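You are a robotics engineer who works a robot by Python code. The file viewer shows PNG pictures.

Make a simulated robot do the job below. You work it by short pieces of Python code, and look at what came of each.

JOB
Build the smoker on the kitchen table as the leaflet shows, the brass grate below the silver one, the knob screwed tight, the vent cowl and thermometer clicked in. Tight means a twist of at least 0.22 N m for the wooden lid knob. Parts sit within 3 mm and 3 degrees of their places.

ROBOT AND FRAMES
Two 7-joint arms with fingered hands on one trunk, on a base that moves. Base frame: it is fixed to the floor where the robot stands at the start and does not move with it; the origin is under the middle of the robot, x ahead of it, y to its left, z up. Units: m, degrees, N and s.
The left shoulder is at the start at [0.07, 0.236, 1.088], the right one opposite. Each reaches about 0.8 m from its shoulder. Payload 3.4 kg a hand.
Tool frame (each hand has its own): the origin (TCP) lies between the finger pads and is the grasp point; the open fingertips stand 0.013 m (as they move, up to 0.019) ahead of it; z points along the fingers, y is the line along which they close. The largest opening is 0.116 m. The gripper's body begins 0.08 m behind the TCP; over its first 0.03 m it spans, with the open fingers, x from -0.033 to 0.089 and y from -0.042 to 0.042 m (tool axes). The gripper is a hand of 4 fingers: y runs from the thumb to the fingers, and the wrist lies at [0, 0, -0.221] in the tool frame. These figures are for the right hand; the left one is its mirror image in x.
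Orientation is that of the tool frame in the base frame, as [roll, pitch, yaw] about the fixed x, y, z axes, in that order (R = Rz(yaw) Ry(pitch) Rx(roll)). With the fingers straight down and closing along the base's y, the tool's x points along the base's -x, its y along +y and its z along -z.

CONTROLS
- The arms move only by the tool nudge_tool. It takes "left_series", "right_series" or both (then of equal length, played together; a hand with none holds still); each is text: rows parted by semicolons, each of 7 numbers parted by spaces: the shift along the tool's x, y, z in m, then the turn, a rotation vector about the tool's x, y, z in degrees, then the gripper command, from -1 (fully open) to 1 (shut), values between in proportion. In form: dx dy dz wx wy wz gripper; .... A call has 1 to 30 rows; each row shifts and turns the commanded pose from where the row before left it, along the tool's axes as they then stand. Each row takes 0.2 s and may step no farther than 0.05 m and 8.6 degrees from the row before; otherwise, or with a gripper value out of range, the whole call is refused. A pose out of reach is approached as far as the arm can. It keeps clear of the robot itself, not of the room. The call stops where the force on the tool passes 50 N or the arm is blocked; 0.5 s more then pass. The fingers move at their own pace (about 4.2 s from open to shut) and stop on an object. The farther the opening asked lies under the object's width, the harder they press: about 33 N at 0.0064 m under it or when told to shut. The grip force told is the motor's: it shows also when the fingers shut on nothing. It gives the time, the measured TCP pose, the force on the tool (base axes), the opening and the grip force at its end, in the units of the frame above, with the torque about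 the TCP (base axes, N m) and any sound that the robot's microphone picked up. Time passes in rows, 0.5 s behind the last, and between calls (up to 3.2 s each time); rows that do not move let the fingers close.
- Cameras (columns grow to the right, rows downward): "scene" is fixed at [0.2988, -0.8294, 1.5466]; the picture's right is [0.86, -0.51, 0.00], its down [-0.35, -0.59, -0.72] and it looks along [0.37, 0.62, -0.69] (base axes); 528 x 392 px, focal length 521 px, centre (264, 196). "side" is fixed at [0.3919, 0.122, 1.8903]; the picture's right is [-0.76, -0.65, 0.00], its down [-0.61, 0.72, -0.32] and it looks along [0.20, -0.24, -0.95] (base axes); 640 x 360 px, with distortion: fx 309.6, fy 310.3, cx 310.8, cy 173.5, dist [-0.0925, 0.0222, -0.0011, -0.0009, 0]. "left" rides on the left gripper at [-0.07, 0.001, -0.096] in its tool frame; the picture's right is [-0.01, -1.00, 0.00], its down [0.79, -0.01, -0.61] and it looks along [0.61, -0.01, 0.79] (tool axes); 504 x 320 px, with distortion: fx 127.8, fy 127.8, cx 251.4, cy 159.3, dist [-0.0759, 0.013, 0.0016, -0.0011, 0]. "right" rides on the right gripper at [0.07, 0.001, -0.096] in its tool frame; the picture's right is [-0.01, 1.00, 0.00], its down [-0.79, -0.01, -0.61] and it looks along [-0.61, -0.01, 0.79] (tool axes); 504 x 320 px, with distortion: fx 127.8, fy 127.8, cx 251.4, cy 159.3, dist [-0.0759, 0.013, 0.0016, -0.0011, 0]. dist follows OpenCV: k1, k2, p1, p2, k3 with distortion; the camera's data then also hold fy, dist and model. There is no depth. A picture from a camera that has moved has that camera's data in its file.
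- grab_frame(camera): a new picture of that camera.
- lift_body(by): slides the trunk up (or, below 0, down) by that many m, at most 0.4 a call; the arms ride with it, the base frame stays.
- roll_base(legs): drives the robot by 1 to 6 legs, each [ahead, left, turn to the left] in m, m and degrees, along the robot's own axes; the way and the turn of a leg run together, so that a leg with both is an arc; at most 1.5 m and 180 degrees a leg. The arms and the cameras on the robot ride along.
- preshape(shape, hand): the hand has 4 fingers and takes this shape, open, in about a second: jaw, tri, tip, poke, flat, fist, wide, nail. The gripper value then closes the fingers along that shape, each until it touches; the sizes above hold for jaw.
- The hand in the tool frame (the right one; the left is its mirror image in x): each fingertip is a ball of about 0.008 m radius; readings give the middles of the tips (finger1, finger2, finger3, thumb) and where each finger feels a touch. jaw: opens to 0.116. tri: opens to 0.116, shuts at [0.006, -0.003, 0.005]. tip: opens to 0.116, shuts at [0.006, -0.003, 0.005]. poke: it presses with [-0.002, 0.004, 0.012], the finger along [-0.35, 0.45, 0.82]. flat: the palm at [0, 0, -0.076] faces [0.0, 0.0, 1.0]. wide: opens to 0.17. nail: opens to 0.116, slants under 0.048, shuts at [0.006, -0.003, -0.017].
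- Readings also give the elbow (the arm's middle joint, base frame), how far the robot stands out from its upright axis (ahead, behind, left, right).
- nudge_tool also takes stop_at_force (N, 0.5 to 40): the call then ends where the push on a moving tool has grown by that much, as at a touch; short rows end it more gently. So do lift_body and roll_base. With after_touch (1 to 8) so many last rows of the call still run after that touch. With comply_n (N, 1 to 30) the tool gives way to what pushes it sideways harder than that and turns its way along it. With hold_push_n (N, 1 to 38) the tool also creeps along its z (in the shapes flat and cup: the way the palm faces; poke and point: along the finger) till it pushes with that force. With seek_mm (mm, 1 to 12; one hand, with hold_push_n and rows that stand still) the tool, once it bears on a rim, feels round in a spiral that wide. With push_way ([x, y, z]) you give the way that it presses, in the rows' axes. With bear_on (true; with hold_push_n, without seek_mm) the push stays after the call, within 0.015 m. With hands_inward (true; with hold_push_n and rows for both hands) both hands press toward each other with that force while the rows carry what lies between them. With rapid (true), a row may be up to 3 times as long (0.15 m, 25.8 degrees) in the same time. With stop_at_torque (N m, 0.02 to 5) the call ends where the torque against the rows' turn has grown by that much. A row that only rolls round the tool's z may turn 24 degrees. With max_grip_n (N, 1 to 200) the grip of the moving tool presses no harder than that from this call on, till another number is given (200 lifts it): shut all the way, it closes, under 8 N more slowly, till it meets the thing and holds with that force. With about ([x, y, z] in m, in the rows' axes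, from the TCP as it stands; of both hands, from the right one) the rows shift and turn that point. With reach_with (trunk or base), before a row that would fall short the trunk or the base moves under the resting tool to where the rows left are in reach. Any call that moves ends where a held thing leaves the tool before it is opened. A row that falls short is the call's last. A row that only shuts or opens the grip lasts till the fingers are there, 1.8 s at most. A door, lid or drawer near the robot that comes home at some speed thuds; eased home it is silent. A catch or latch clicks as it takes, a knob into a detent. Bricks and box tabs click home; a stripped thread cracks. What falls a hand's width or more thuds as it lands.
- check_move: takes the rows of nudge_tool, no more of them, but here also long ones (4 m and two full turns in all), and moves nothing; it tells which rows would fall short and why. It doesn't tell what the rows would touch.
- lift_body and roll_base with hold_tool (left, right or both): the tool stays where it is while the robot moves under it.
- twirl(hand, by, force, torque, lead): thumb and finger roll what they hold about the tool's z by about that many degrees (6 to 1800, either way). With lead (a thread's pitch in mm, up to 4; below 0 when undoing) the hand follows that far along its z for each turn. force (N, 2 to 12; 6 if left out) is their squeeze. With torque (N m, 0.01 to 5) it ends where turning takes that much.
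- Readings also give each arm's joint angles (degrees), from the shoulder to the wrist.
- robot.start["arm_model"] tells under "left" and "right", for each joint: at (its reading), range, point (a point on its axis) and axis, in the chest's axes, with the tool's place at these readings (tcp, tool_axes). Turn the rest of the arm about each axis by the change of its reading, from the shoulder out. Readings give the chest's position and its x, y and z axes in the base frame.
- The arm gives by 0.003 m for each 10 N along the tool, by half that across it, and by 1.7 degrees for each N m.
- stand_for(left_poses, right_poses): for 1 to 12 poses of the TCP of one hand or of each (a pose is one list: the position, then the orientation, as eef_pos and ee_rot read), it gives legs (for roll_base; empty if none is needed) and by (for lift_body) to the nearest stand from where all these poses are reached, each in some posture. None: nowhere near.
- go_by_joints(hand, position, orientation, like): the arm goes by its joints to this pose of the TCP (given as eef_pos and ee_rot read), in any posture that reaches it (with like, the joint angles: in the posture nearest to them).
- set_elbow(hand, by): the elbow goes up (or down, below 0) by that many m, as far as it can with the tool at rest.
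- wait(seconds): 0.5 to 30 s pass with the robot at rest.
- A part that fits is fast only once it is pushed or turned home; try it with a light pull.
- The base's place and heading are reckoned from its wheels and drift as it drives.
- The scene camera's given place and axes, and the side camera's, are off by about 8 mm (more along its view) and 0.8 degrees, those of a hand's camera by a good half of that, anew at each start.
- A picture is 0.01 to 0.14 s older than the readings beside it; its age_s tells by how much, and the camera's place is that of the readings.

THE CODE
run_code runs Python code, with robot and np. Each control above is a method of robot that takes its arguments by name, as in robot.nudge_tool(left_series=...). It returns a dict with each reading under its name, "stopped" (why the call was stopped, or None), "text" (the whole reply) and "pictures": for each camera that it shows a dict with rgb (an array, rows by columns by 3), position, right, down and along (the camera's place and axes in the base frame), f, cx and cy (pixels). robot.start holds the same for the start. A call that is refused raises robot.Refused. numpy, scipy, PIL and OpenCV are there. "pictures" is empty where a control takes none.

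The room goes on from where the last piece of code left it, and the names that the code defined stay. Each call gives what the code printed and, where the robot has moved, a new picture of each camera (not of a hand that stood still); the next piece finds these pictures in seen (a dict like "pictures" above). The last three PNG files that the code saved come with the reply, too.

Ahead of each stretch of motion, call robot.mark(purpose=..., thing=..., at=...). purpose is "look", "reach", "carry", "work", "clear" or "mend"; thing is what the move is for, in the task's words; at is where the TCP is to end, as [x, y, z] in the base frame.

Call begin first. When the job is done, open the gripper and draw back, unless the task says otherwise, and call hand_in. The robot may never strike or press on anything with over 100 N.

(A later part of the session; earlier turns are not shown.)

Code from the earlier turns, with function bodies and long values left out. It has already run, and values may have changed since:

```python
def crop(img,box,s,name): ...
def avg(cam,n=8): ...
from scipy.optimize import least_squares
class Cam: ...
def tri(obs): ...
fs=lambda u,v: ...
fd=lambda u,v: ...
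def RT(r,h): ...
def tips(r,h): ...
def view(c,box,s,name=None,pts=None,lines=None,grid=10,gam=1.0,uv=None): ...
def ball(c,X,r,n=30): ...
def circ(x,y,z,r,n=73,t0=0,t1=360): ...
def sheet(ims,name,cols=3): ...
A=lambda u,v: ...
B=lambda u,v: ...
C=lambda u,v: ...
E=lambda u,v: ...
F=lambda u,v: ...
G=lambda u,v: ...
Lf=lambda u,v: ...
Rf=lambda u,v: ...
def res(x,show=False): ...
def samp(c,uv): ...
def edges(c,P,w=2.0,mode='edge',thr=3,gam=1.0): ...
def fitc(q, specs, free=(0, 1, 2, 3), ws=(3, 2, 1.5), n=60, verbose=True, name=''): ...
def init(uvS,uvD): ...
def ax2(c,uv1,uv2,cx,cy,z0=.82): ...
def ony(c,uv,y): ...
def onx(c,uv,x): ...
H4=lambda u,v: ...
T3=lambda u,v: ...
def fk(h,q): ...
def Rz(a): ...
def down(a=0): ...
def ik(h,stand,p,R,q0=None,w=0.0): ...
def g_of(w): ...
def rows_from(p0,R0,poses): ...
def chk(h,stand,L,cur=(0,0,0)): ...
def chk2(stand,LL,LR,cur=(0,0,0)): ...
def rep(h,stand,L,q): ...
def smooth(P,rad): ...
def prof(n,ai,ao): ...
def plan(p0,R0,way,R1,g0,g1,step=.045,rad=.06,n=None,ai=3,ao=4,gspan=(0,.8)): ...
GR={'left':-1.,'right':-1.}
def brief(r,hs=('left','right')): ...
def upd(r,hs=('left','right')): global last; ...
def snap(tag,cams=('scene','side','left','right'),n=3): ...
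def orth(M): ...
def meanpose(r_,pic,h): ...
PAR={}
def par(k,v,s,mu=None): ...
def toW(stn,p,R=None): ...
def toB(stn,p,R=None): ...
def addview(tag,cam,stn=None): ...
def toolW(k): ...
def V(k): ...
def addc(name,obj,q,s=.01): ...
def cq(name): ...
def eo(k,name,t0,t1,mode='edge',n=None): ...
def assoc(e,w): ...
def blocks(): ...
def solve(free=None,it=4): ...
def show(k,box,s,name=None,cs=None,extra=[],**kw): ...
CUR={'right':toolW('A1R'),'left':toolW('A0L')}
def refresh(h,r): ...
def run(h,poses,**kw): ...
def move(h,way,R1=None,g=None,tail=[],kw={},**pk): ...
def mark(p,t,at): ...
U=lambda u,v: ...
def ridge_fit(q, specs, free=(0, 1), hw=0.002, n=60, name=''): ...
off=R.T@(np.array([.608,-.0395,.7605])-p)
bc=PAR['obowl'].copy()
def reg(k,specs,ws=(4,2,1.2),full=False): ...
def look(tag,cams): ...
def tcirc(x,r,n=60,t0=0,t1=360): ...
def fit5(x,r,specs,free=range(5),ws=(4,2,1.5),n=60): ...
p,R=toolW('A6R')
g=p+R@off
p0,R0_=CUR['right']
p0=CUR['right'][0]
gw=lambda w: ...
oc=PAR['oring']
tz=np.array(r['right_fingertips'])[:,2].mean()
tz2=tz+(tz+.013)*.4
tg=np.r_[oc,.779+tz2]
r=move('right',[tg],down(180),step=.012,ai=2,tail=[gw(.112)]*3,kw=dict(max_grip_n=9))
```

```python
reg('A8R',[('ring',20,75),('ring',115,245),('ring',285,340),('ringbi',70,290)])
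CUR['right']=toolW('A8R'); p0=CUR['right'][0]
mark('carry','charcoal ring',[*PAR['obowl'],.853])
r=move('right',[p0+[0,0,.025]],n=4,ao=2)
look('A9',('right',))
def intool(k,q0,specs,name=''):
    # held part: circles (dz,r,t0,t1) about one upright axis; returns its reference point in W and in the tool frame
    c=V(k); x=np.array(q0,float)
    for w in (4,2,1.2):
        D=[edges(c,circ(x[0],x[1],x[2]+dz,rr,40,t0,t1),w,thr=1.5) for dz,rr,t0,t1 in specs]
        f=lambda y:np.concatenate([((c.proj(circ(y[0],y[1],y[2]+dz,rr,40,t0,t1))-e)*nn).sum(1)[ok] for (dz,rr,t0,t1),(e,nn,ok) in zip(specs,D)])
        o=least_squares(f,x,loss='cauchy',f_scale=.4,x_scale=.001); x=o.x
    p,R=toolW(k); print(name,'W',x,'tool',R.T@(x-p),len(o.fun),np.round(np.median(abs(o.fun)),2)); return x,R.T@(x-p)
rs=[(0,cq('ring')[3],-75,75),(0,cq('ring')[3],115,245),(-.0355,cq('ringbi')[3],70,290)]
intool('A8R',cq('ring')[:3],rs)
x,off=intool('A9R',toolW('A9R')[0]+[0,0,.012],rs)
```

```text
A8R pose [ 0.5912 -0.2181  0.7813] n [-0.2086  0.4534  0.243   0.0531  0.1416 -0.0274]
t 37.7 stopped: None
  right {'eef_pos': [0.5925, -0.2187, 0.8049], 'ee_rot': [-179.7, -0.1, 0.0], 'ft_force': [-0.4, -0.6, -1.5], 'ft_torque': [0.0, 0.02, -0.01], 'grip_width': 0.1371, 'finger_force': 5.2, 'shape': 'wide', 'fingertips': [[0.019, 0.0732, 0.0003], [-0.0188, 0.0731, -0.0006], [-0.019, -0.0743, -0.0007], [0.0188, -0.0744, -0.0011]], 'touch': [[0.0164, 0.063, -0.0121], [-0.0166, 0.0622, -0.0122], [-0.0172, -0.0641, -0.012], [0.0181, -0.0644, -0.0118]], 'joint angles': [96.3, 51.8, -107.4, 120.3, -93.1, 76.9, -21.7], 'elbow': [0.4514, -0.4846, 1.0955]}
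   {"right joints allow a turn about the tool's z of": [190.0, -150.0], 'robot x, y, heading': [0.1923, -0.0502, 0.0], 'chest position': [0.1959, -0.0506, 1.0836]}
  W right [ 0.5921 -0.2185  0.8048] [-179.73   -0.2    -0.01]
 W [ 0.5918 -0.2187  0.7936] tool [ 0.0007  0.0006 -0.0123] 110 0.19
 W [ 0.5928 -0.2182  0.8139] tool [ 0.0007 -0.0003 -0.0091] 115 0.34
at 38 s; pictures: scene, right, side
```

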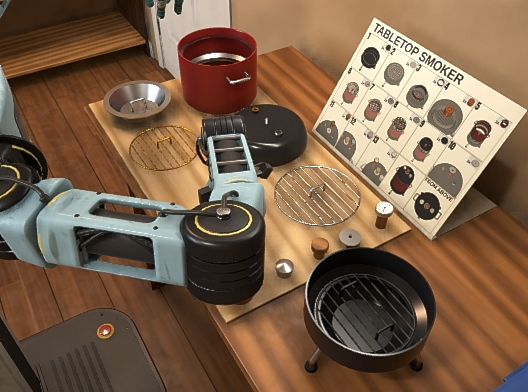

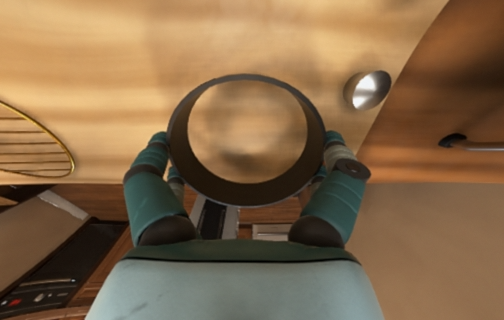

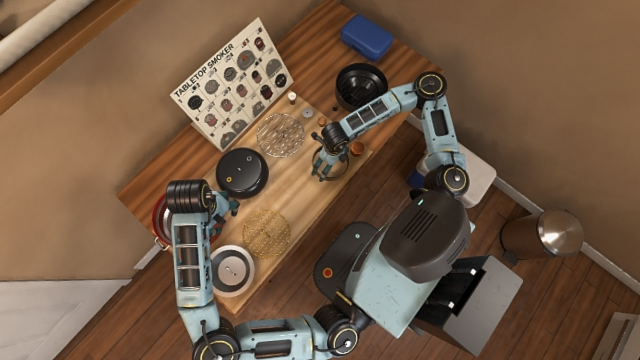

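```python
look('A9b',('right',))
x,off2=intool('A9bR',toolW('A9bR')[0]+[0,0,.010],rs)
if abs(off2[2]-off[2])<.001:
    off=off2; bc=PAR['obowl']+[0,.0003]
    tg=np.r_[bc,.8298+.0355]-down(180)@off
    mark('carry','charcoal ring',tg); p0=CUR['right'][0]
    r=move('right',[[p0[0],p0[1],.915],[tg[0],tg[1],.97],tg+[0,0,.012]],down(180),step=.038,rad=[.08,.05])
    look('A10',('scene','right'))
    reg('A10R',[('bowl',60,105),('bowl',255,300),('bowl',165,195),('b_wall',20,80),('b_wall',280,340)])
    x,off=intool('A10R',toolW('A10R')[0]+[0,0,.009],rs)
    print('bowl',PAR['obowl'])
    fitc([*x,cq('ring')[3]],[(V('A10S'),-60,30,'edge'),(V('A10S'),150,240,'edge')],free=[0,1],ws=(1.2,1),name='scene')
    show('A10R',(80,0,420,260),4,'a.png',extra=[circ(*x,.0664)],gam=.55)
    show('A10S',(290,240,450,392),7,'b.png',cs=['bowl'],extra=[circ(*x,.0664)],gam=.55)
```

```text
W [ 0.5928 -0.2182  0.8139] tool [ 0.0007 -0.0003 -0.0091] 116 0.39
t 42.1 stopped: None
  right {'eef_pos': [0.6866, -0.5123, 0.868], 'ee_rot': [180.0, 0.0, 0.2], 'ft_force': [-0.6, 0.1, -0.9], 'ft_torque': [-0.03, -0.03, 0.03], 'grip_width': 0.1379, 'finger_force': 9.2, 'shape': 'wide', 'fingertips': [[0.019, 0.0732, 0.0003], [-0.0188, 0.0731, -0.0006], [-0.0186, -0.0717, 0.0], [0.0203, -0.0719, 0.0003]], 'touch': [[0.0185, 0.0639, -0.0115], [-0.0186, 0.0643, -0.0118], [-0.0169, -0.0634, -0.0106], [0.0179, -0.0627, -0.0115]], 'joint angles': [100.3, 70.7, -102.0, 80.7, -86.3, 88.2, -80.5], 'elbow': [0.3784, -0.5347, 1.0973]}
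   {"right joints allow a turn about the tool's z of": [250.0, -90.0], 'robot x, y, heading': [0.1923, -0.0503, 0.0], 'chest position': [0.1947, -0.0513, 1.0841]}
  W right [ 0.6857 -0.5127  0.8683] [179.99  -0.05   0.22]
A10R pose [ 0.6848 -0.512   0.8683] n [-0.9326  0.6807 -0.0085  0.3358  1.1763 -0.0071]
 W [ 0.6854 -0.5127  0.8765] tool [ 0.0007  0.0007 -0.0082] 96 0.21
bowl [ 0.6843 -0.5113]
scene [ 0.6871 -0.5105  0.8765  0.0667] n 80 mad 0.12
at 42 s; pictures: scene, right, side, a.png, b.png
```

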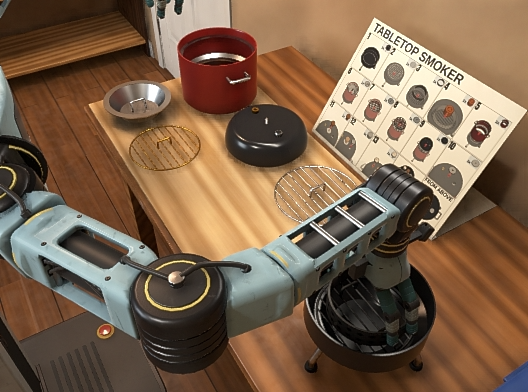

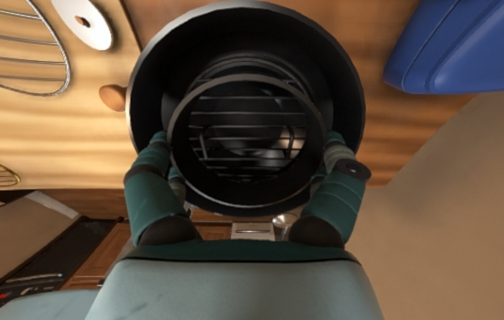

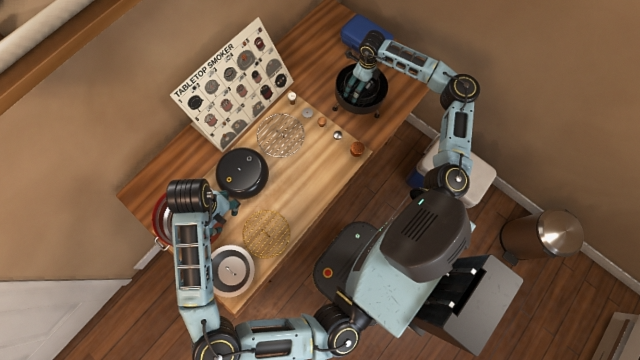

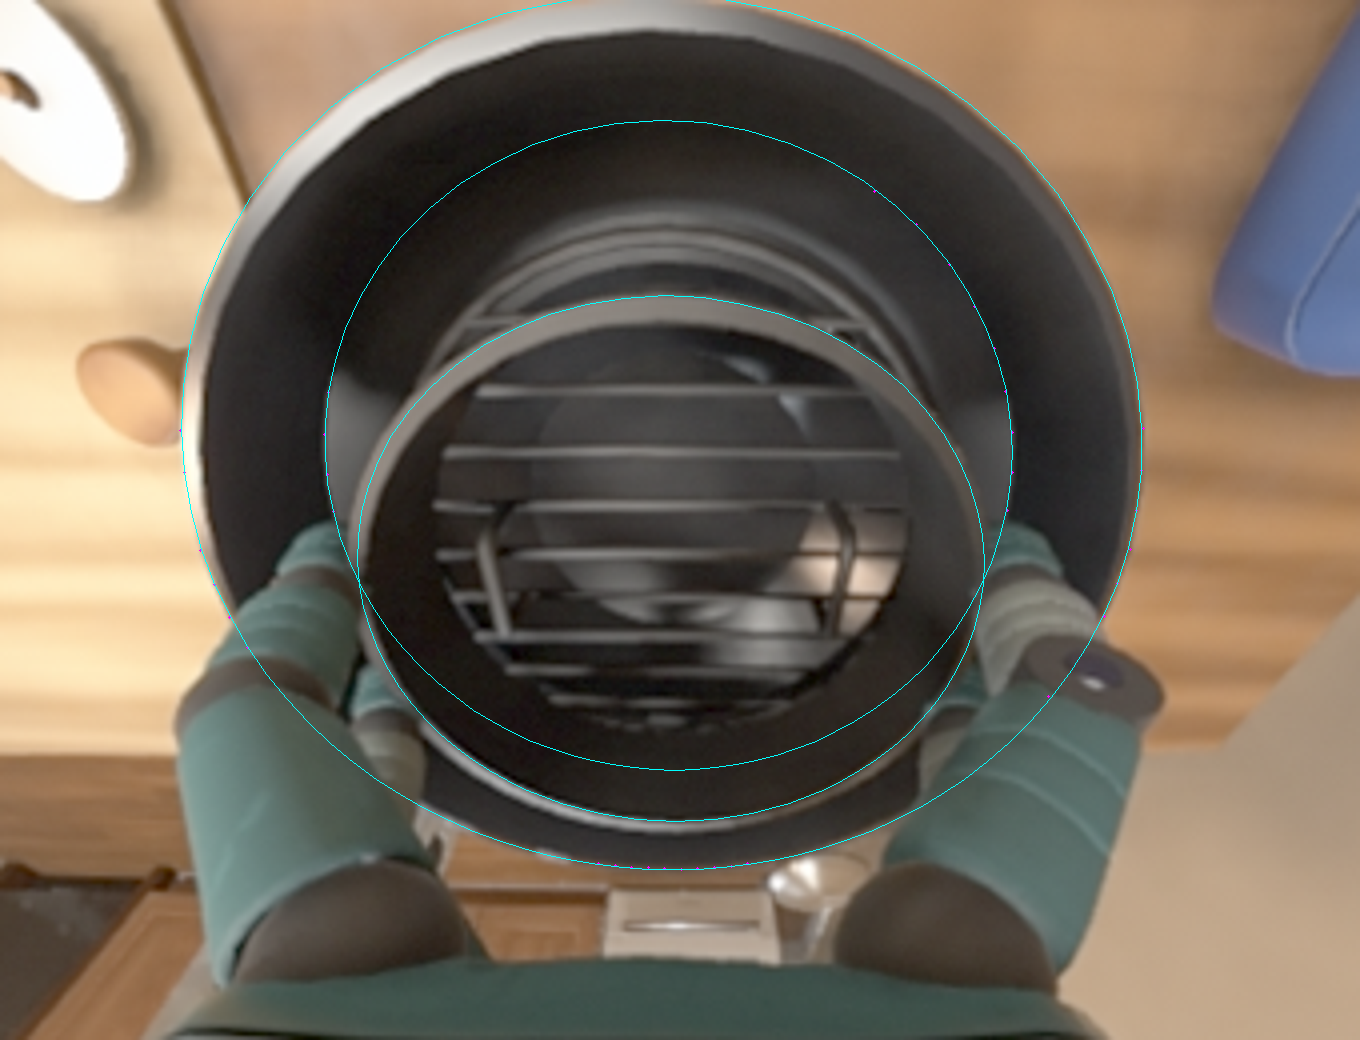

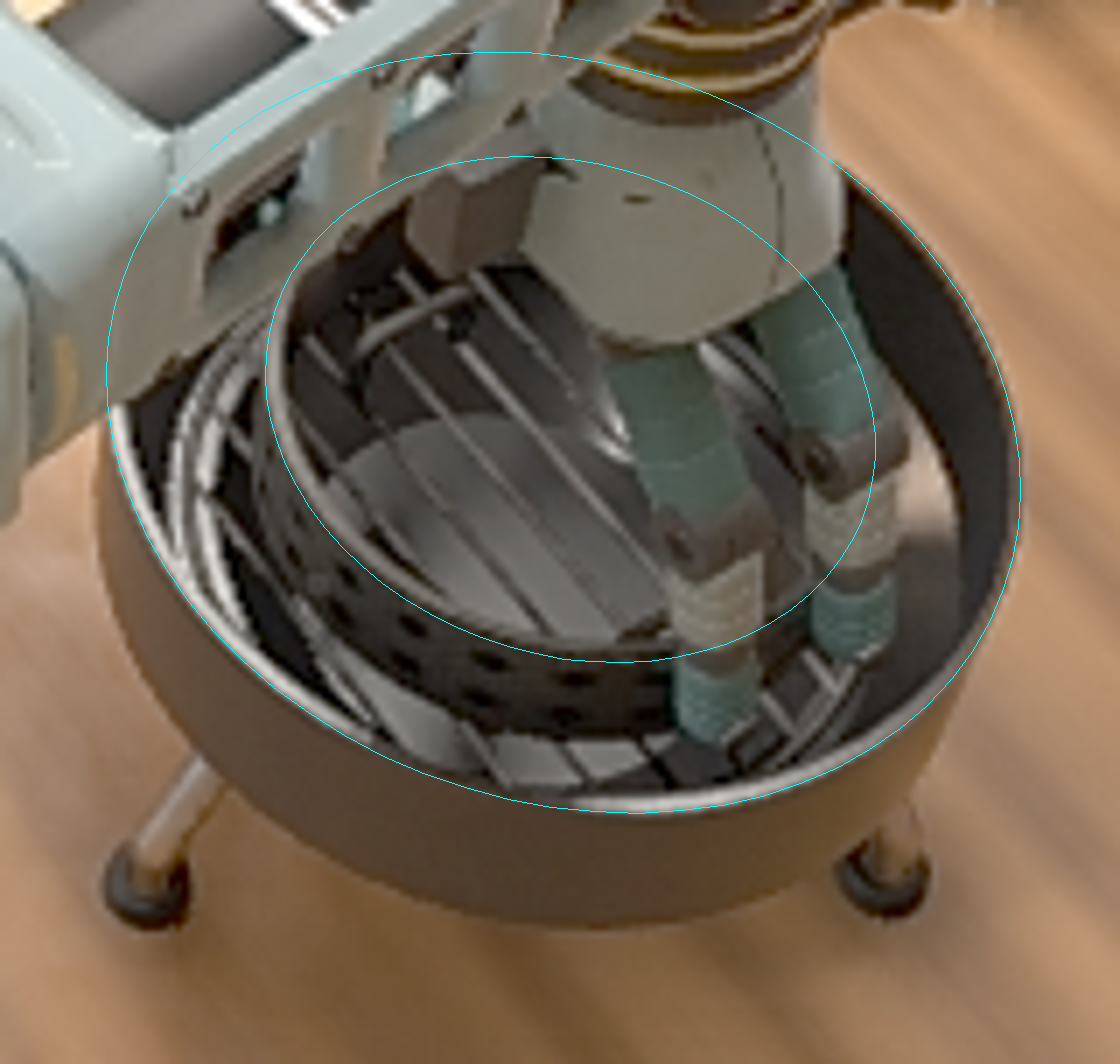

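```python
reg('A10R',[('bowl',-60,60)],ws=(2,1.2),full=True); print(PAR['obowl'],PAR['stA'],PAR['right'])
CUR['right']=toolW('A10R'); p0=CUR['right'][0]
tg=np.r_[PAR['obowl']+[-.0005,.0009],.8548]; print(tg-p0)
mark('carry','charcoal ring',tg)
r=move('right',[tg],down(180),n=4,kw=dict(stop_at_force=3))
p0,R0_=CUR['right']; mark('clear','charcoal ring',p0)
run('right',[(p0,R0_,gw(.141))])
look('A11',('scene','right'))
reg('A11R',[('bowl',30,100),('bowl',260,330),('bowl',165,195),('b_wall',20,80),('b_wall',280,340)])
ex=[circ(*PAR['obowl'],.8653,.066),circ(*PAR['obowl'],.8653,.063)]
show('A11R',(80,0,420,260),4,'a.png',extra=ex,gam=.55)
show('A11S',(290,240,450,392),7,'b.png',cs=['bowl'],extra=ex,gam=.55)
```

```text
A10R pose [ 0.6858 -0.5123  0.8683] n [-0.124   0.133  -0.0139 -0.1237  1.64   -0.0107]
[ 0.6851 -0.5116] [-0.0003  0.0001  0.0004] [ 0.0032 -0.0016 -0.0009 -0.0026  0.0035 -0.0025]
[-0.0012  0.0017 -0.0135]
t 43.4 stopped: None
  right {'eef_pos': [0.6835, -0.5087, 0.8552], 'ee_rot': [180.0, 0.0, 0.2], 'ft_force': [0.2, -0.2, -1.7], 'ft_torque': [-0.01, 0.04, -0.02], 'grip_width': 0.1376, 'finger_force': 8.8, 'shape': 'wide', 'fingertips': [[0.019, 0.0732, 0.0003], [-0.0188, 0.0731, -0.0006], [-0.0186, -0.0717, 0.0], [0.0189, -0.072, -0.0003]], 'touch': [[0.0182, 0.0643, -0.0123], [-0.0181, 0.0646, -0.0116], [-0.0176, -0.0621, -0.0106], [0.0183, -0.0631, -0.0112]], 'joint angles': [98.9, 71.0, -102.4, 81.7, -86.6, 86.3, -79.8], 'elbow': [0.3796, -0.536, 1.0937]}
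   {"right joints allow a turn about the tool's z of": [250.0, -90.0], 'robot x, y, heading': [0.1923, -0.0503, 0.0], 'chest position': [0.1947, -0.0513, 1.0841]}
  W right [ 0.6841 -0.5093  0.8557] [-180.     -0.02    0.21]
t 44.1 stopped: None
  right {'eef_pos': [0.6834, -0.5086, 0.8557], 'ee_rot': [180.0, 0.0, 0.2], 'ft_force': [-0.5, 0.6, -0.5], 'mean force': [0.15, 0.01, -0.4], 'ft_torque': [0.02, 0.05, -0.03], 'grip_width': 0.1403, 'finger_force': 0.1, 'shape': 'wide', 'fingertips': [[0.0186, 0.0749, -0.0007], [-0.0192, 0.0751, -0.0007], [-0.0198, -0.0737, -0.0009], [0.0188, -0.0736, -0.0011]], 'joint angles': [98.9, 71.0, -102.4, 81.7, -86.6, 86.3, -79.7], 'elbow': [0.3767, -0.5349, 1.0944]}
   {"right joints allow a turn about the tool's z of": [250.0, -90.0], 'robot x, y, heading': [0.1923, -0.0503, 0.0], 'chest position': [0.1945, -0.0511, 1.0841]}
  W right [ 0.6839 -0.5092  0.8562] [-179.99   -0.02    0.2 ]
A11R pose [ 0.6839 -0.5089  0.8554] n [-0.0829  0.3714 -0.8728  0.3501  0.2895 -0.0527]
at 44 s; pictures: scene, right, side, a.png, b.png
```

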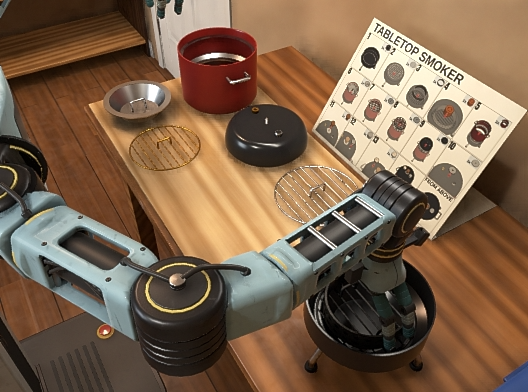

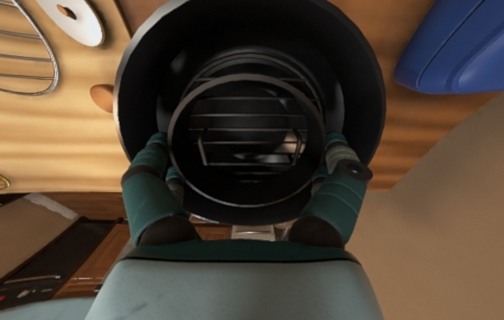

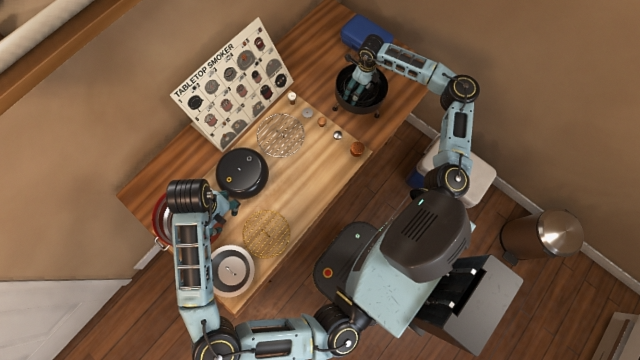

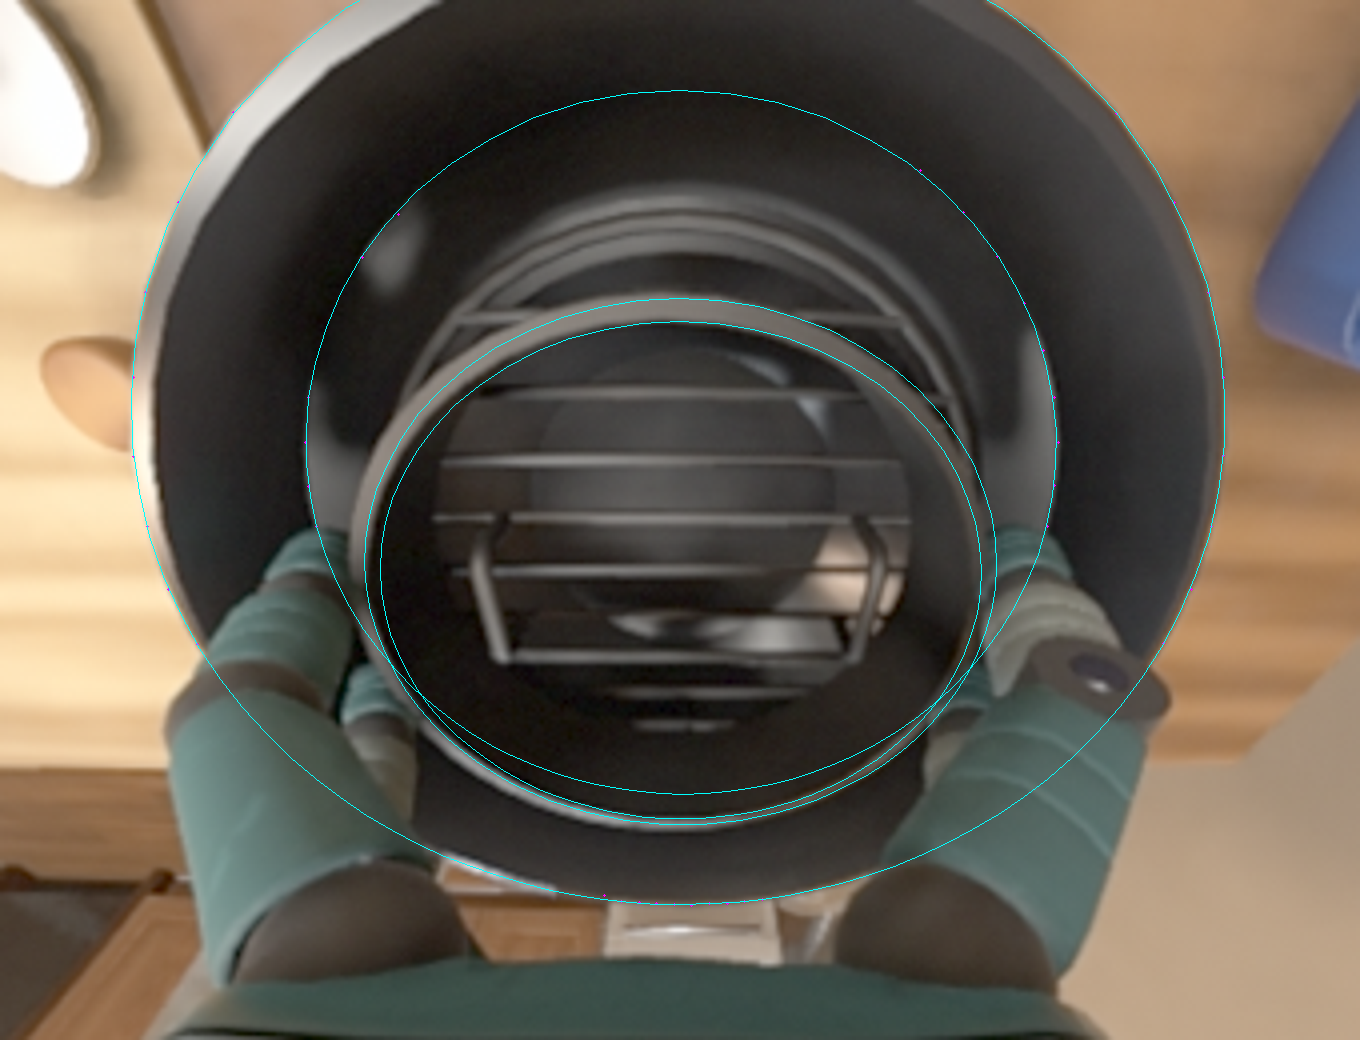

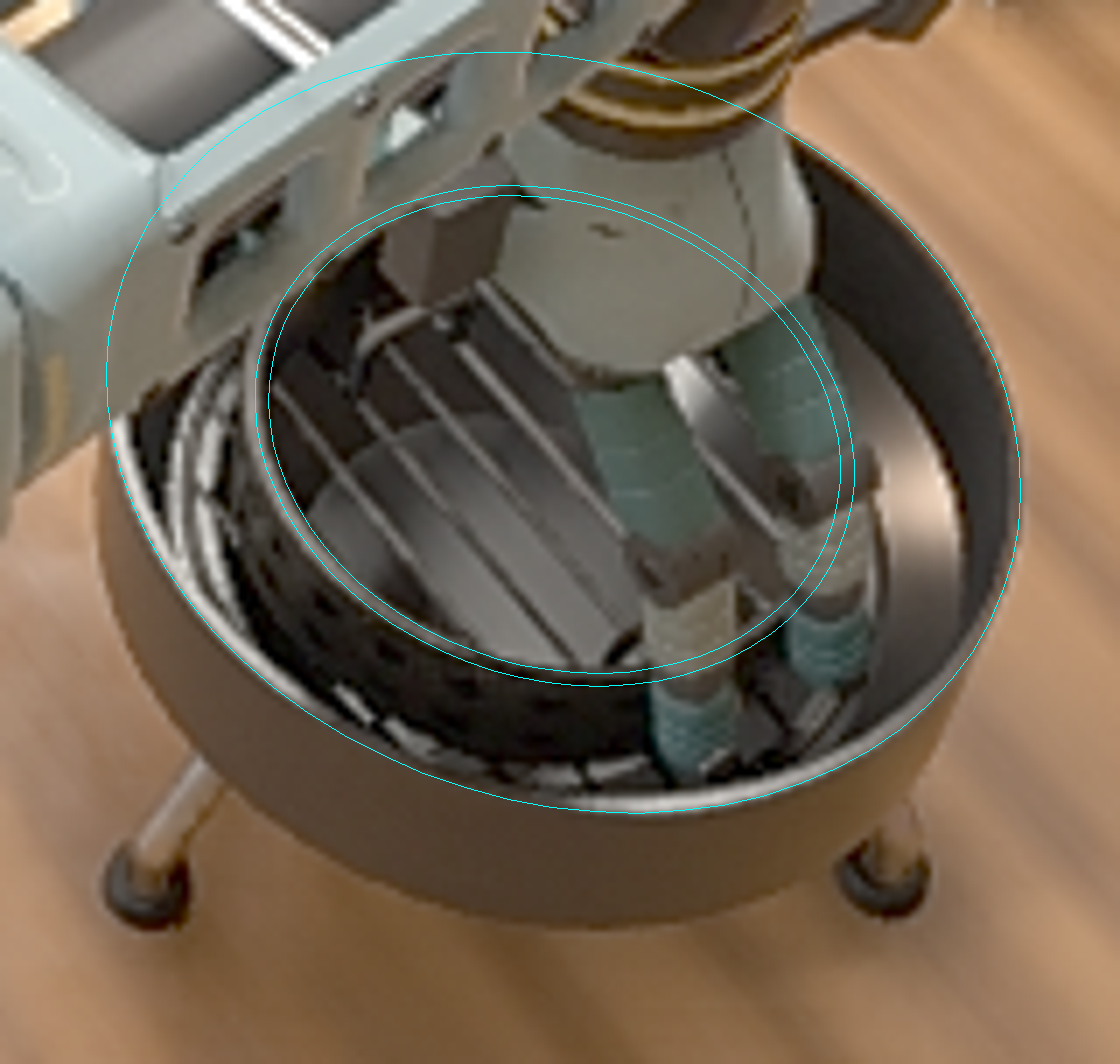

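```python
def band(q,specs,hw,free=(0,1),n=60,name='',ws=(2,1.2,1)):
    q=np.array(q,float); free=list(free)
    for w in ws:
        D=[]
        for c,t0,t1 in specs:
            a=edges(c,circ(q[0],q[1],q[2],q[3]-hw,n,t0,t1),w,thr=1.5); b=edges(c,circ(q[0],q[1],q[2],q[3]+hw,n,t0,t1),w,thr=1.5)
            D.append(((a[0]+b[0])/2,a[1],a[2]&b[2]&(np.linalg.norm(a[0]-b[0],axis=1)>1)))
        def f(x):
            qq=q.copy(); qq[free]=x
            return np.concatenate([((c.proj(circ(*qq,n,t0,t1))-e)*nn).sum(1)[ok] for (c,t0,t1),(e,nn,ok) in zip(specs,D)])
        o=least_squares(f,q[free],loss='cauchy',f_scale=0.3,x_scale=.001); q[free]=o.x
    print(name,q,len(o.fun),round(np.median(abs(o.fun)),2)); return q
bc=PAR['obowl']; print(bc)
q=band([bc[0],bc[1]+.0025,.8655,.0648],[(V('A11R'),0,360)],.0015,free=(0,1,2),name='hand')
q2=fitc(q,[(V('A11S'),150,250,'bright'),(V('A11S'),-30,0,'bright')],free=(0,1),ws=(1.5,1),name='scene')
fitc([*bc,.828,.0775],[(V('A11R'),-45,45,'bright')],free=(0,1),ws=(1.5,1),name='grate')
```

```text
[ 0.6851 -0.5116]
hand [ 0.6852 -0.5093  0.866   0.0648] 57 0.1
scene [ 0.6841 -0.5094  0.866   0.0648] n 48 mad 0.09
grate [ 0.6845 -0.5106  0.828   0.0775] n 60 mad 0.2
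at 44 s; pictures: none, as the robot has not moved
```

```python
CUR['right']=toolW('A11R'); p0=CUR['right'][0]
tg=p0+[0,-.0031,0]
mark('mend','charcoal ring',tg)
r=move('right',[tg],n=3)
look('A12',('scene','right'))
reg('A12R',[('bowl',30,100),('bowl',260,330),('bowl',165,195),('b_wall',20,80),('b_wall',280,340)])
q=band([bc[0],bc[1]+.0005,.866,.0648],[(V('A12R'),0,360)],.0015,free=(0,1,2),name='hand')
q2=fitc(q,[(V('A12S'),150,250,'bright'),(V('A12S'),-30,0,'bright')],free=(0,1),ws=(1.5,1),name='scene')
fitc([*bc,.828,.0775],[(V('A12R'),-45,45,'bright')],free=(0,1),ws=(1.5,1),name='grate')
```

```text
t 45.1 stopped: None
  right {'eef_pos': [0.6834, -0.5124, 0.8548], 'ee_rot': [-179.9, 0.0, 0.1], 'ft_force': [0.5, 0.2, 1.4], 'ft_torque': [-0.01, -0.02, 0.0], 'grip_width': 0.1407, 'finger_force': 0.2, 'shape': 'wide', 'fingertips': [[0.0186, 0.0749, -0.0007], [-0.0192, 0.0751, -0.0007], [-0.0198, -0.0737, -0.0009], [0.0188, -0.0736, -0.0011]], 'touch': [None, None, [-0.0169, -0.0637, -0.0114], [0.0171, -0.0642, -0.0112]], 'joint angles': [98.8, 71.1, -102.3, 81.3, -86.6, 86.3, -80.3], 'elbow': [0.3812, -0.5339, 1.0972]}
   {"right joints allow a turn about the tool's z of": [250.0, -90.0], 'robot x, y, heading': [0.1923, -0.0502, 0.0], 'chest position': [0.1945, -0.0509, 1.0841]}
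  W right [ 0.6836 -0.512   0.8553] [-179.93   -0.04    0.17]
A12R pose [ 0.6835 -0.5119  0.8548] n [-0.061   0.108  -0.4431 -0.0183  0.3406 -0.02  ]
hand [ 0.6848 -0.5119  0.866   0.0648] 55 0.1
scene [ 0.6837 -0.5122  0.866   0.0648] n 54 mad 0.09
grate [ 0.6846 -0.5105  0.828   0.0775] n 60 mad 0.18
at 45 s; pictures: scene, right, side
```

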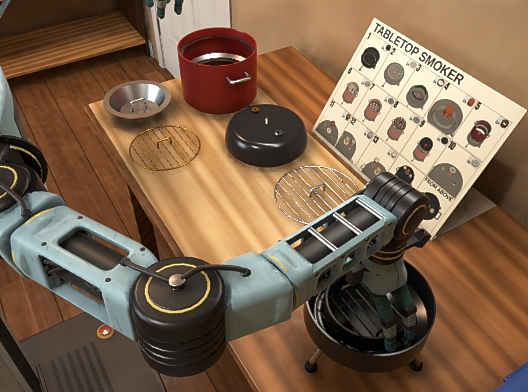

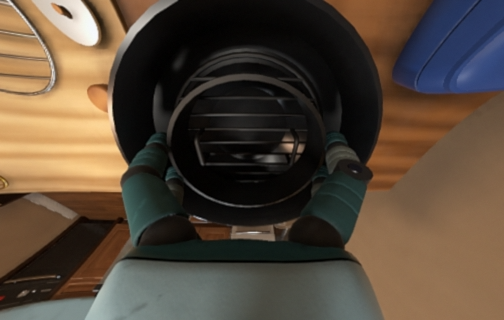

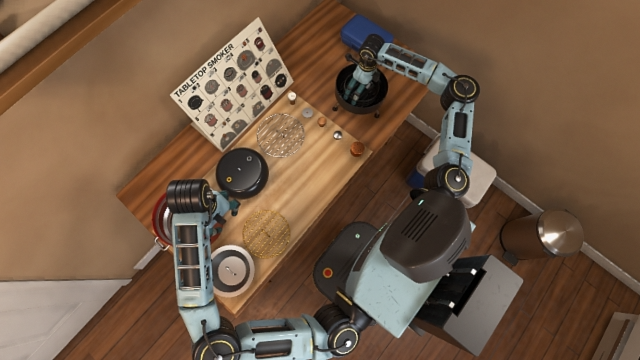

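```python
CUR['right']=toolW('A12R'); p0,R0_=CUR['right']
tg=np.r_[PAR['ocan'],.825]
mark('reach','chip can',tg)
g0=gw(.147)
ps=[(p0,R0_,g0)]+plan(p0,R0_,[[p0[0],p0[1],.94],[tg[0],tg[1],.91],tg],down(180),g0,gw(.07),rad=[.05,.04],gspan=(.25,.7))
r=run('right',ps)
look('A13',('scene','right'))
addc('canb','can',[*PAR['ocan'],.7585,.025])
reg('A13R',[('can',90,270),('canb',-70,70),('cowl',0,360)])
show('A13R',(100,0,400,240),4,'a.png',gam=.8)
q2=fitc(q,[(V('A13S'),0,360,'bright')],free=(0,1),ws=(1.5,1),name='ring scene')
show('A13S',(290,240,450,392),7,'b.png',cs=['bowl'],extra=[circ(*bc,.866,.0648)],gam=.55)
```

```text
t 48.6 stopped: None
  right {'eef_pos': [0.5505, -0.3294, 0.8245], 'ee_rot': [180.0, 0.0, 0.2], 'ft_force': [0.2, -0.4, -0.1], 'ft_torque': [-0.03, -0.01, 0.01], 'grip_width': 0.0701, 'finger_force': 0.0, 'shape': 'wide', 'fingertips': [[0.0183, 0.0423, 0.0052], [-0.0191, 0.0426, 0.0055], [-0.0187, -0.043, 0.0052], [0.0193, -0.0429, 0.0051]], 'joint angles': [98.8, 79.3, -106.8, 131.2, -94.3, 82.7, -38.2], 'elbow': [0.3416, -0.5494, 1.0869]}
   {"right joints allow a turn about the tool's z of": [210.0, -130.0], 'robot x, y, heading': [0.1923, -0.0502, 0.0], 'chest position': [0.1947, -0.0496, 1.0827]}
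  W right [ 0.5516 -0.3297  0.8254] [179.97  -0.05   0.19]
A13R pose [ 0.5515 -0.3304  0.8252] n [-0.1843 -0.6756 -0.1643 -0.0724  0.5821  0.1182]
ring scene [ 0.6841 -0.5123  0.866   0.0648] n 60 mad 0.35
at 49 s; pictures: scene, right, side, a.png, b.png
```

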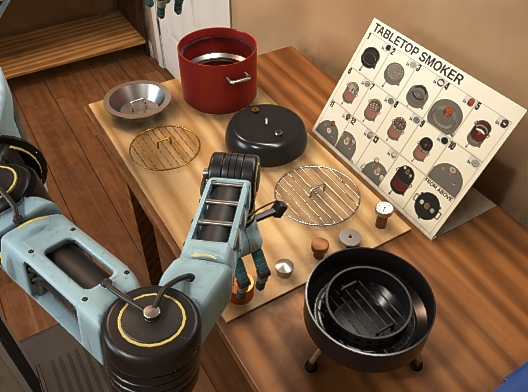

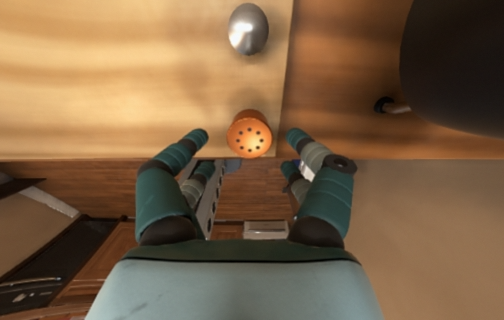

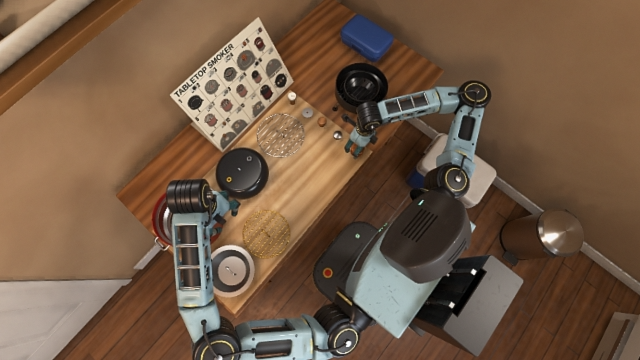

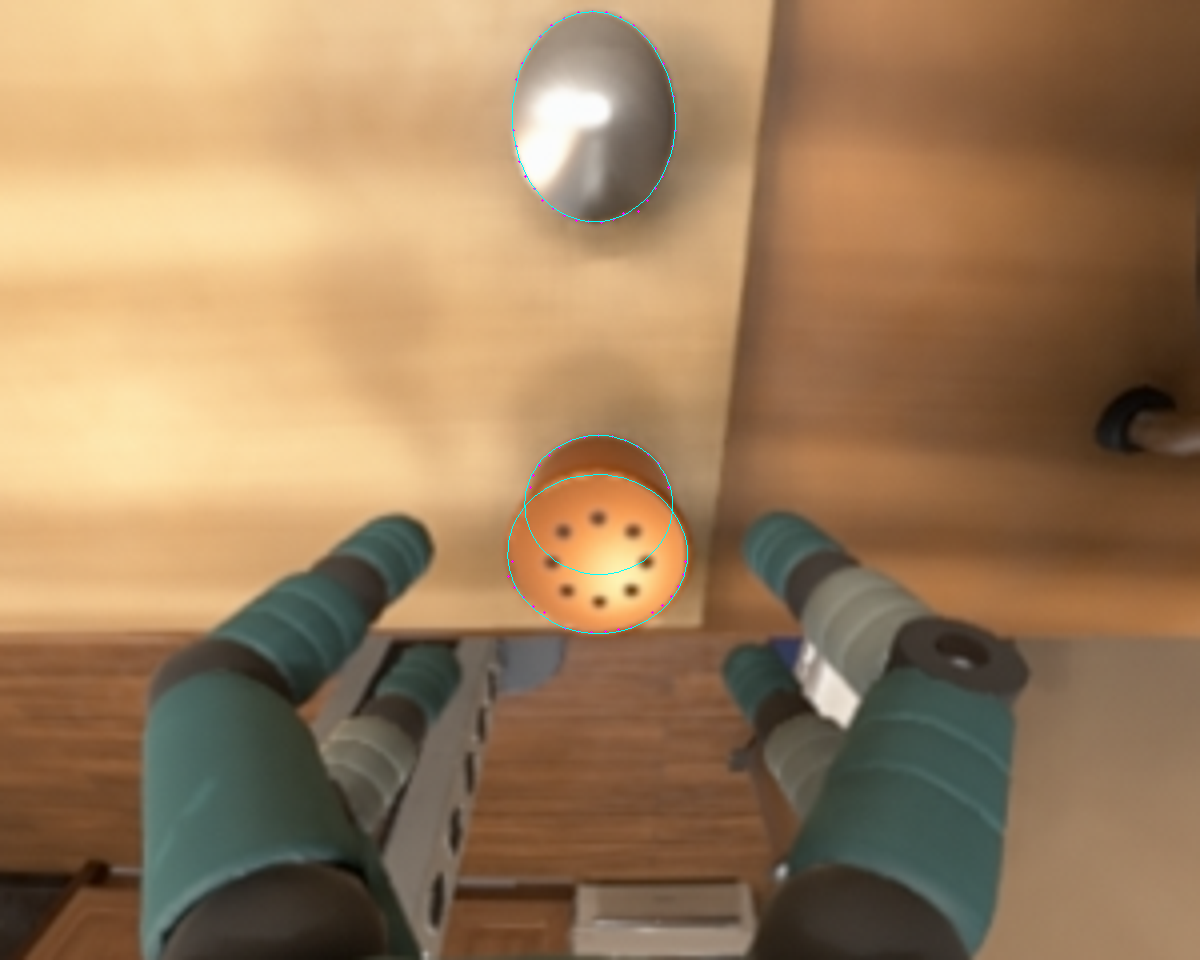

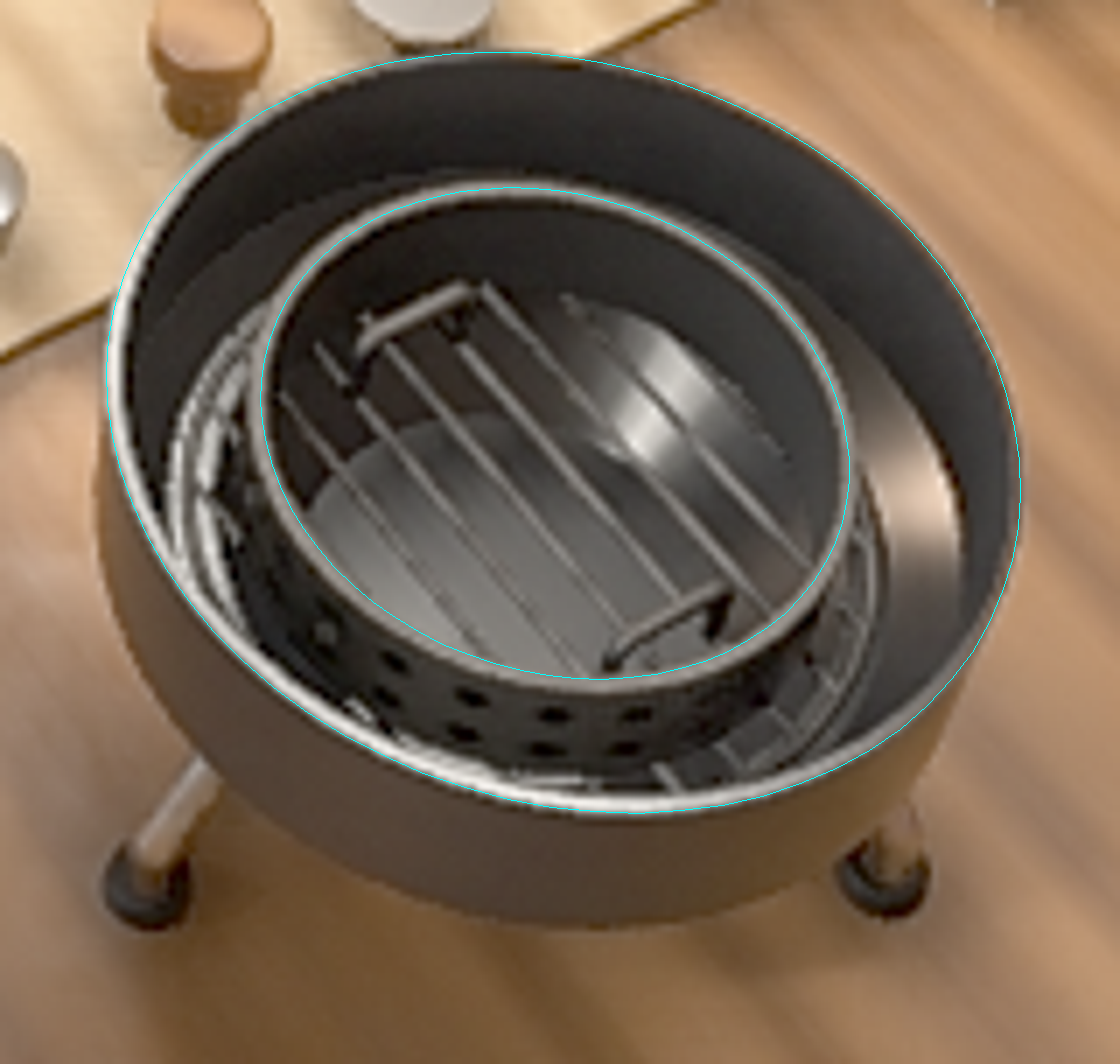

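```python
TG={'right':(tg.copy(),down(180)),'left':None}
def start(h,k=.3):
    if TG[h] is None: return CUR[h]
    return TG[h][0]+k*(CUR[h][0]-TG[h][0]), orth((1-k)*TG[h][1]+k*CUR[h][1])
def run(h,poses,k=.3,**kw):
    r=robot.nudge_tool(**{h+'_series':rows_from(*start(h,k),poses)},**kw); GR[h]=poses[-1][2]; upd(r,(h,)); refresh(h,r)
    TG[h]=None if (r['stopped'] or 'hold_push_n' in kw or 'comply_n' in kw) else (np.array(poses[-1][0]),poses[-1][1])
    print('  err mm',np.round((CUR[h][0]-poses[-1][0])*1000,1)); return r
def move(h,way,R1=None,g=None,tail=[],kw={},k=.3,**pk):
    p0,R0_=start(h,k); ps=plan(p0,R0_,way,R0_ if R1 is None else R1,GR[h],GR[h] if g is None else g,**pk)
    return run(h,ps+[(ps[-1][0],ps[-1][1],gg) for gg in tail],k=k,**kw)
def grip(h,g,n=1,**kw): return run(h,[(*start(h,0),g)]*n,k=0,**kw)
CUR['right']=toolW('A13R')
tg=np.r_[PAR['ocan'],.788]
mark('reach','chip can',tg)
r=move('right',[tg],down(180),g=gw(.054),step=.015,gspan=(0,.5),tail=[gw(.028)]*2,kw=dict(max_grip_n=8))
look('A14',('right',))
cs_=[(0,cq('can')[3],150,210),(-.036,.025,-60,60),(0,cq('can')[3],-100,100)]
x,off=intool('A14R',cq('can')[:3],cs_)
view(V('A14R'),(160,60,340,220),6,'a.png',lines=[circ(*x,.025),circ(*(x-[0,0,.036]),.025)],grid=0)
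```

```text
t 50.9 stopped: None
  right {'eef_pos': [0.5529, -0.3313, 0.787], 'ee_rot': [-179.9, 0.0, -0.2], 'ft_force': [-0.4, 0.8, 0.1], 'mean force': [-0.17, 0.29, -0.26], 'ft_torque': [-0.01, -0.03, 0.02], 'grip_width': 0.0368, 'finger_force': 7.7, 'shape': 'wide', 'fingertips': [[0.0189, 0.0263, 0.0039], [-0.0184, 0.0258, 0.0043], [-0.0192, -0.0254, 0.0043], [0.0193, -0.0246, 0.0036]], 'touch': [[0.0152, 0.0208, 0.0042], [-0.0154, 0.021, 0.0038], [-0.0162, -0.0214, 0.0037], [0.0149, -0.0201, 0.0034]], 'joint angles': [94.0, 77.6, -109.2, 129.0, -99.1, 77.6, -37.4], 'elbow': [0.3512, -0.5475, 1.0804]}
   {"right joints allow a turn about the tool's z of": [210.0, -130.0], 'robot x, y, heading': [0.1923, -0.0503, 0.0], 'chest position': [0.1948, -0.0496, 1.0827]}
  W right [ 0.5532 -0.3309  0.7878] [-179.98    0.03   -0.29]
  err mm [ 0.8  0.8 -0.2]
 W [ 0.5515 -0.3307  0.7929] tool [-0.0017 -0.0003 -0.0051] 117 0.11
at 51 s; pictures: scene, right, side, a.png
```

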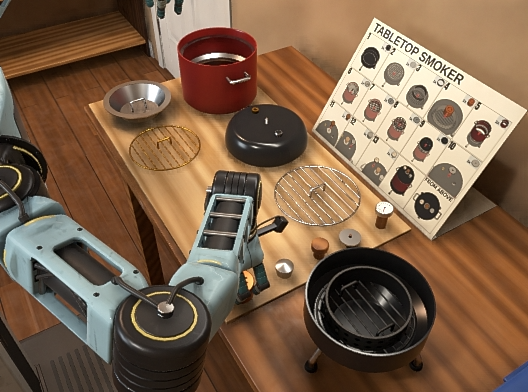

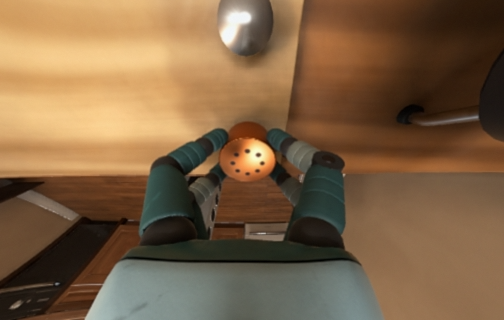

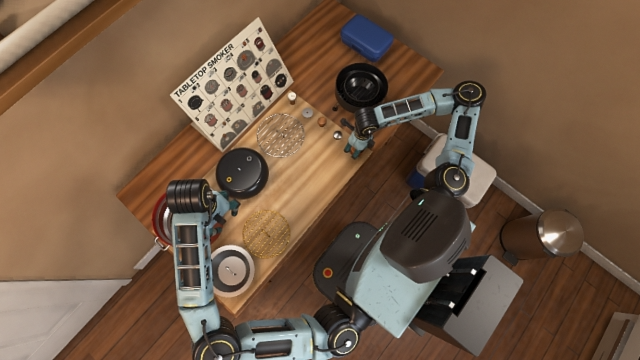

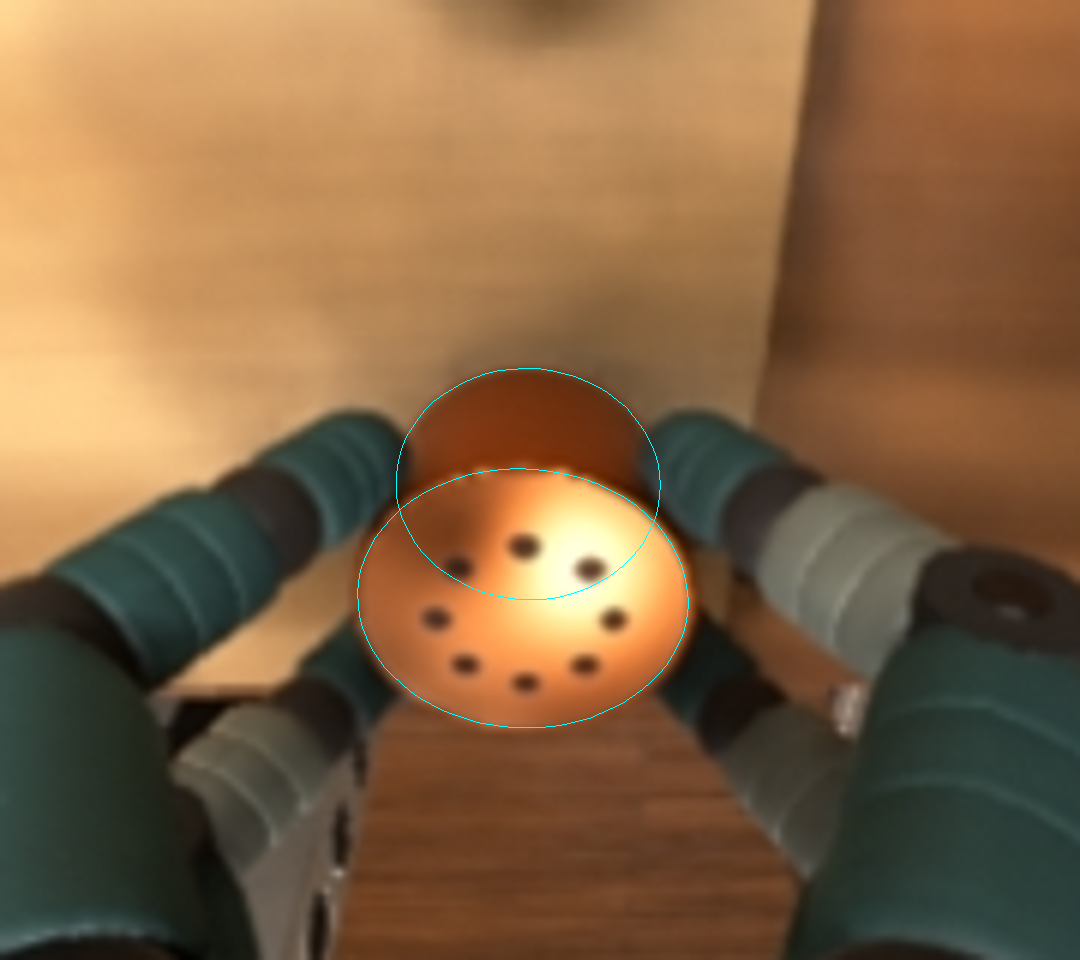

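```python
off=np.array([-.0004,-.0002,-.0066])
tg=np.r_[PAR['obowl']+[-.0002,.0002],.8664]-down(180)@off
mark('carry','chip can',tg); p0=CUR['right'][0]
r=move('right',[[p0[0],p0[1],.92],[tg[0],tg[1],.965],tg+[0,0,.006]],down(180),step=.04,rad=[.08,.05],ao=6)
look('A15',('scene','right'))
BW=[('bowl',-110,110),('bowl',165,195),('b_wall',20,100),('b_wall',260,340)]
reg('A15R',BW)
x,o_=intool('A15R',toolW('A15R')[0]+[0,0,.006],cs_)
p,R=toolW('A15R'); x=p+R@off; print(x,PAR['obowl'])
show('A15R',(80,0,420,260),4,'a.png',extra=[circ(*x,.025)],gam=.55)
show('A15S',(290,240,450,392),7,'b.png',cs=['bowl'],extra=[circ(*x,.025),circ(*(x-[0,0,.036]),.025)],gam=.55)
```

```text
t 54.4 stopped: None
  right {'eef_pos': [0.6861, -0.5125, 0.8659], 'ee_rot': [-179.9, 0.0, -0.2], 'ft_force': [0.8, 0.1, -0.7], 'ft_torque': [0.01, 0.03, 0.04], 'grip_width': 0.0365, 'finger_force': 7.4, 'shape': 'wide', 'fingertips': [[0.0189, 0.0263, 0.0039], [-0.0184, 0.0258, 0.0043], [-0.0192, -0.0254, 0.0043], [0.0193, -0.0246, 0.0036]], 'touch': [[0.015, 0.0204, 0.0047], [-0.0156, 0.0215, 0.004], [-0.0163, -0.0209, 0.004], [0.0155, -0.0194, 0.003]], 'joint angles': [98.9, 70.8, -100.6, 80.6, -86.8, 88.4, -80.0], 'elbow': [0.3788, -0.5345, 1.0946]}
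   {"right joints allow a turn about the tool's z of": [250.0, -90.0], 'robot x, y, heading': [0.1923, -0.0503, 0.0], 'chest position': [0.1958, -0.0514, 1.0832]}
  W right [ 0.6861 -0.5124  0.8655] [-179.96    0.02   -0.25]
  err mm [ 0.8 -0.8 -0.3]
A15R pose [ 0.6852 -0.5125  0.866 ] n [-0.922  -0.0933  0.5741 -0.1471  1.447   0.0019]
 W [ 0.6839 -0.5124  0.872 ] tool [-0.0013 -0.0001 -0.0059] 112 0.16
[ 0.6848 -0.5123  0.8726] [ 0.6851 -0.5116]
at 54 s; pictures: scene, right, side, a.png, b.png
```

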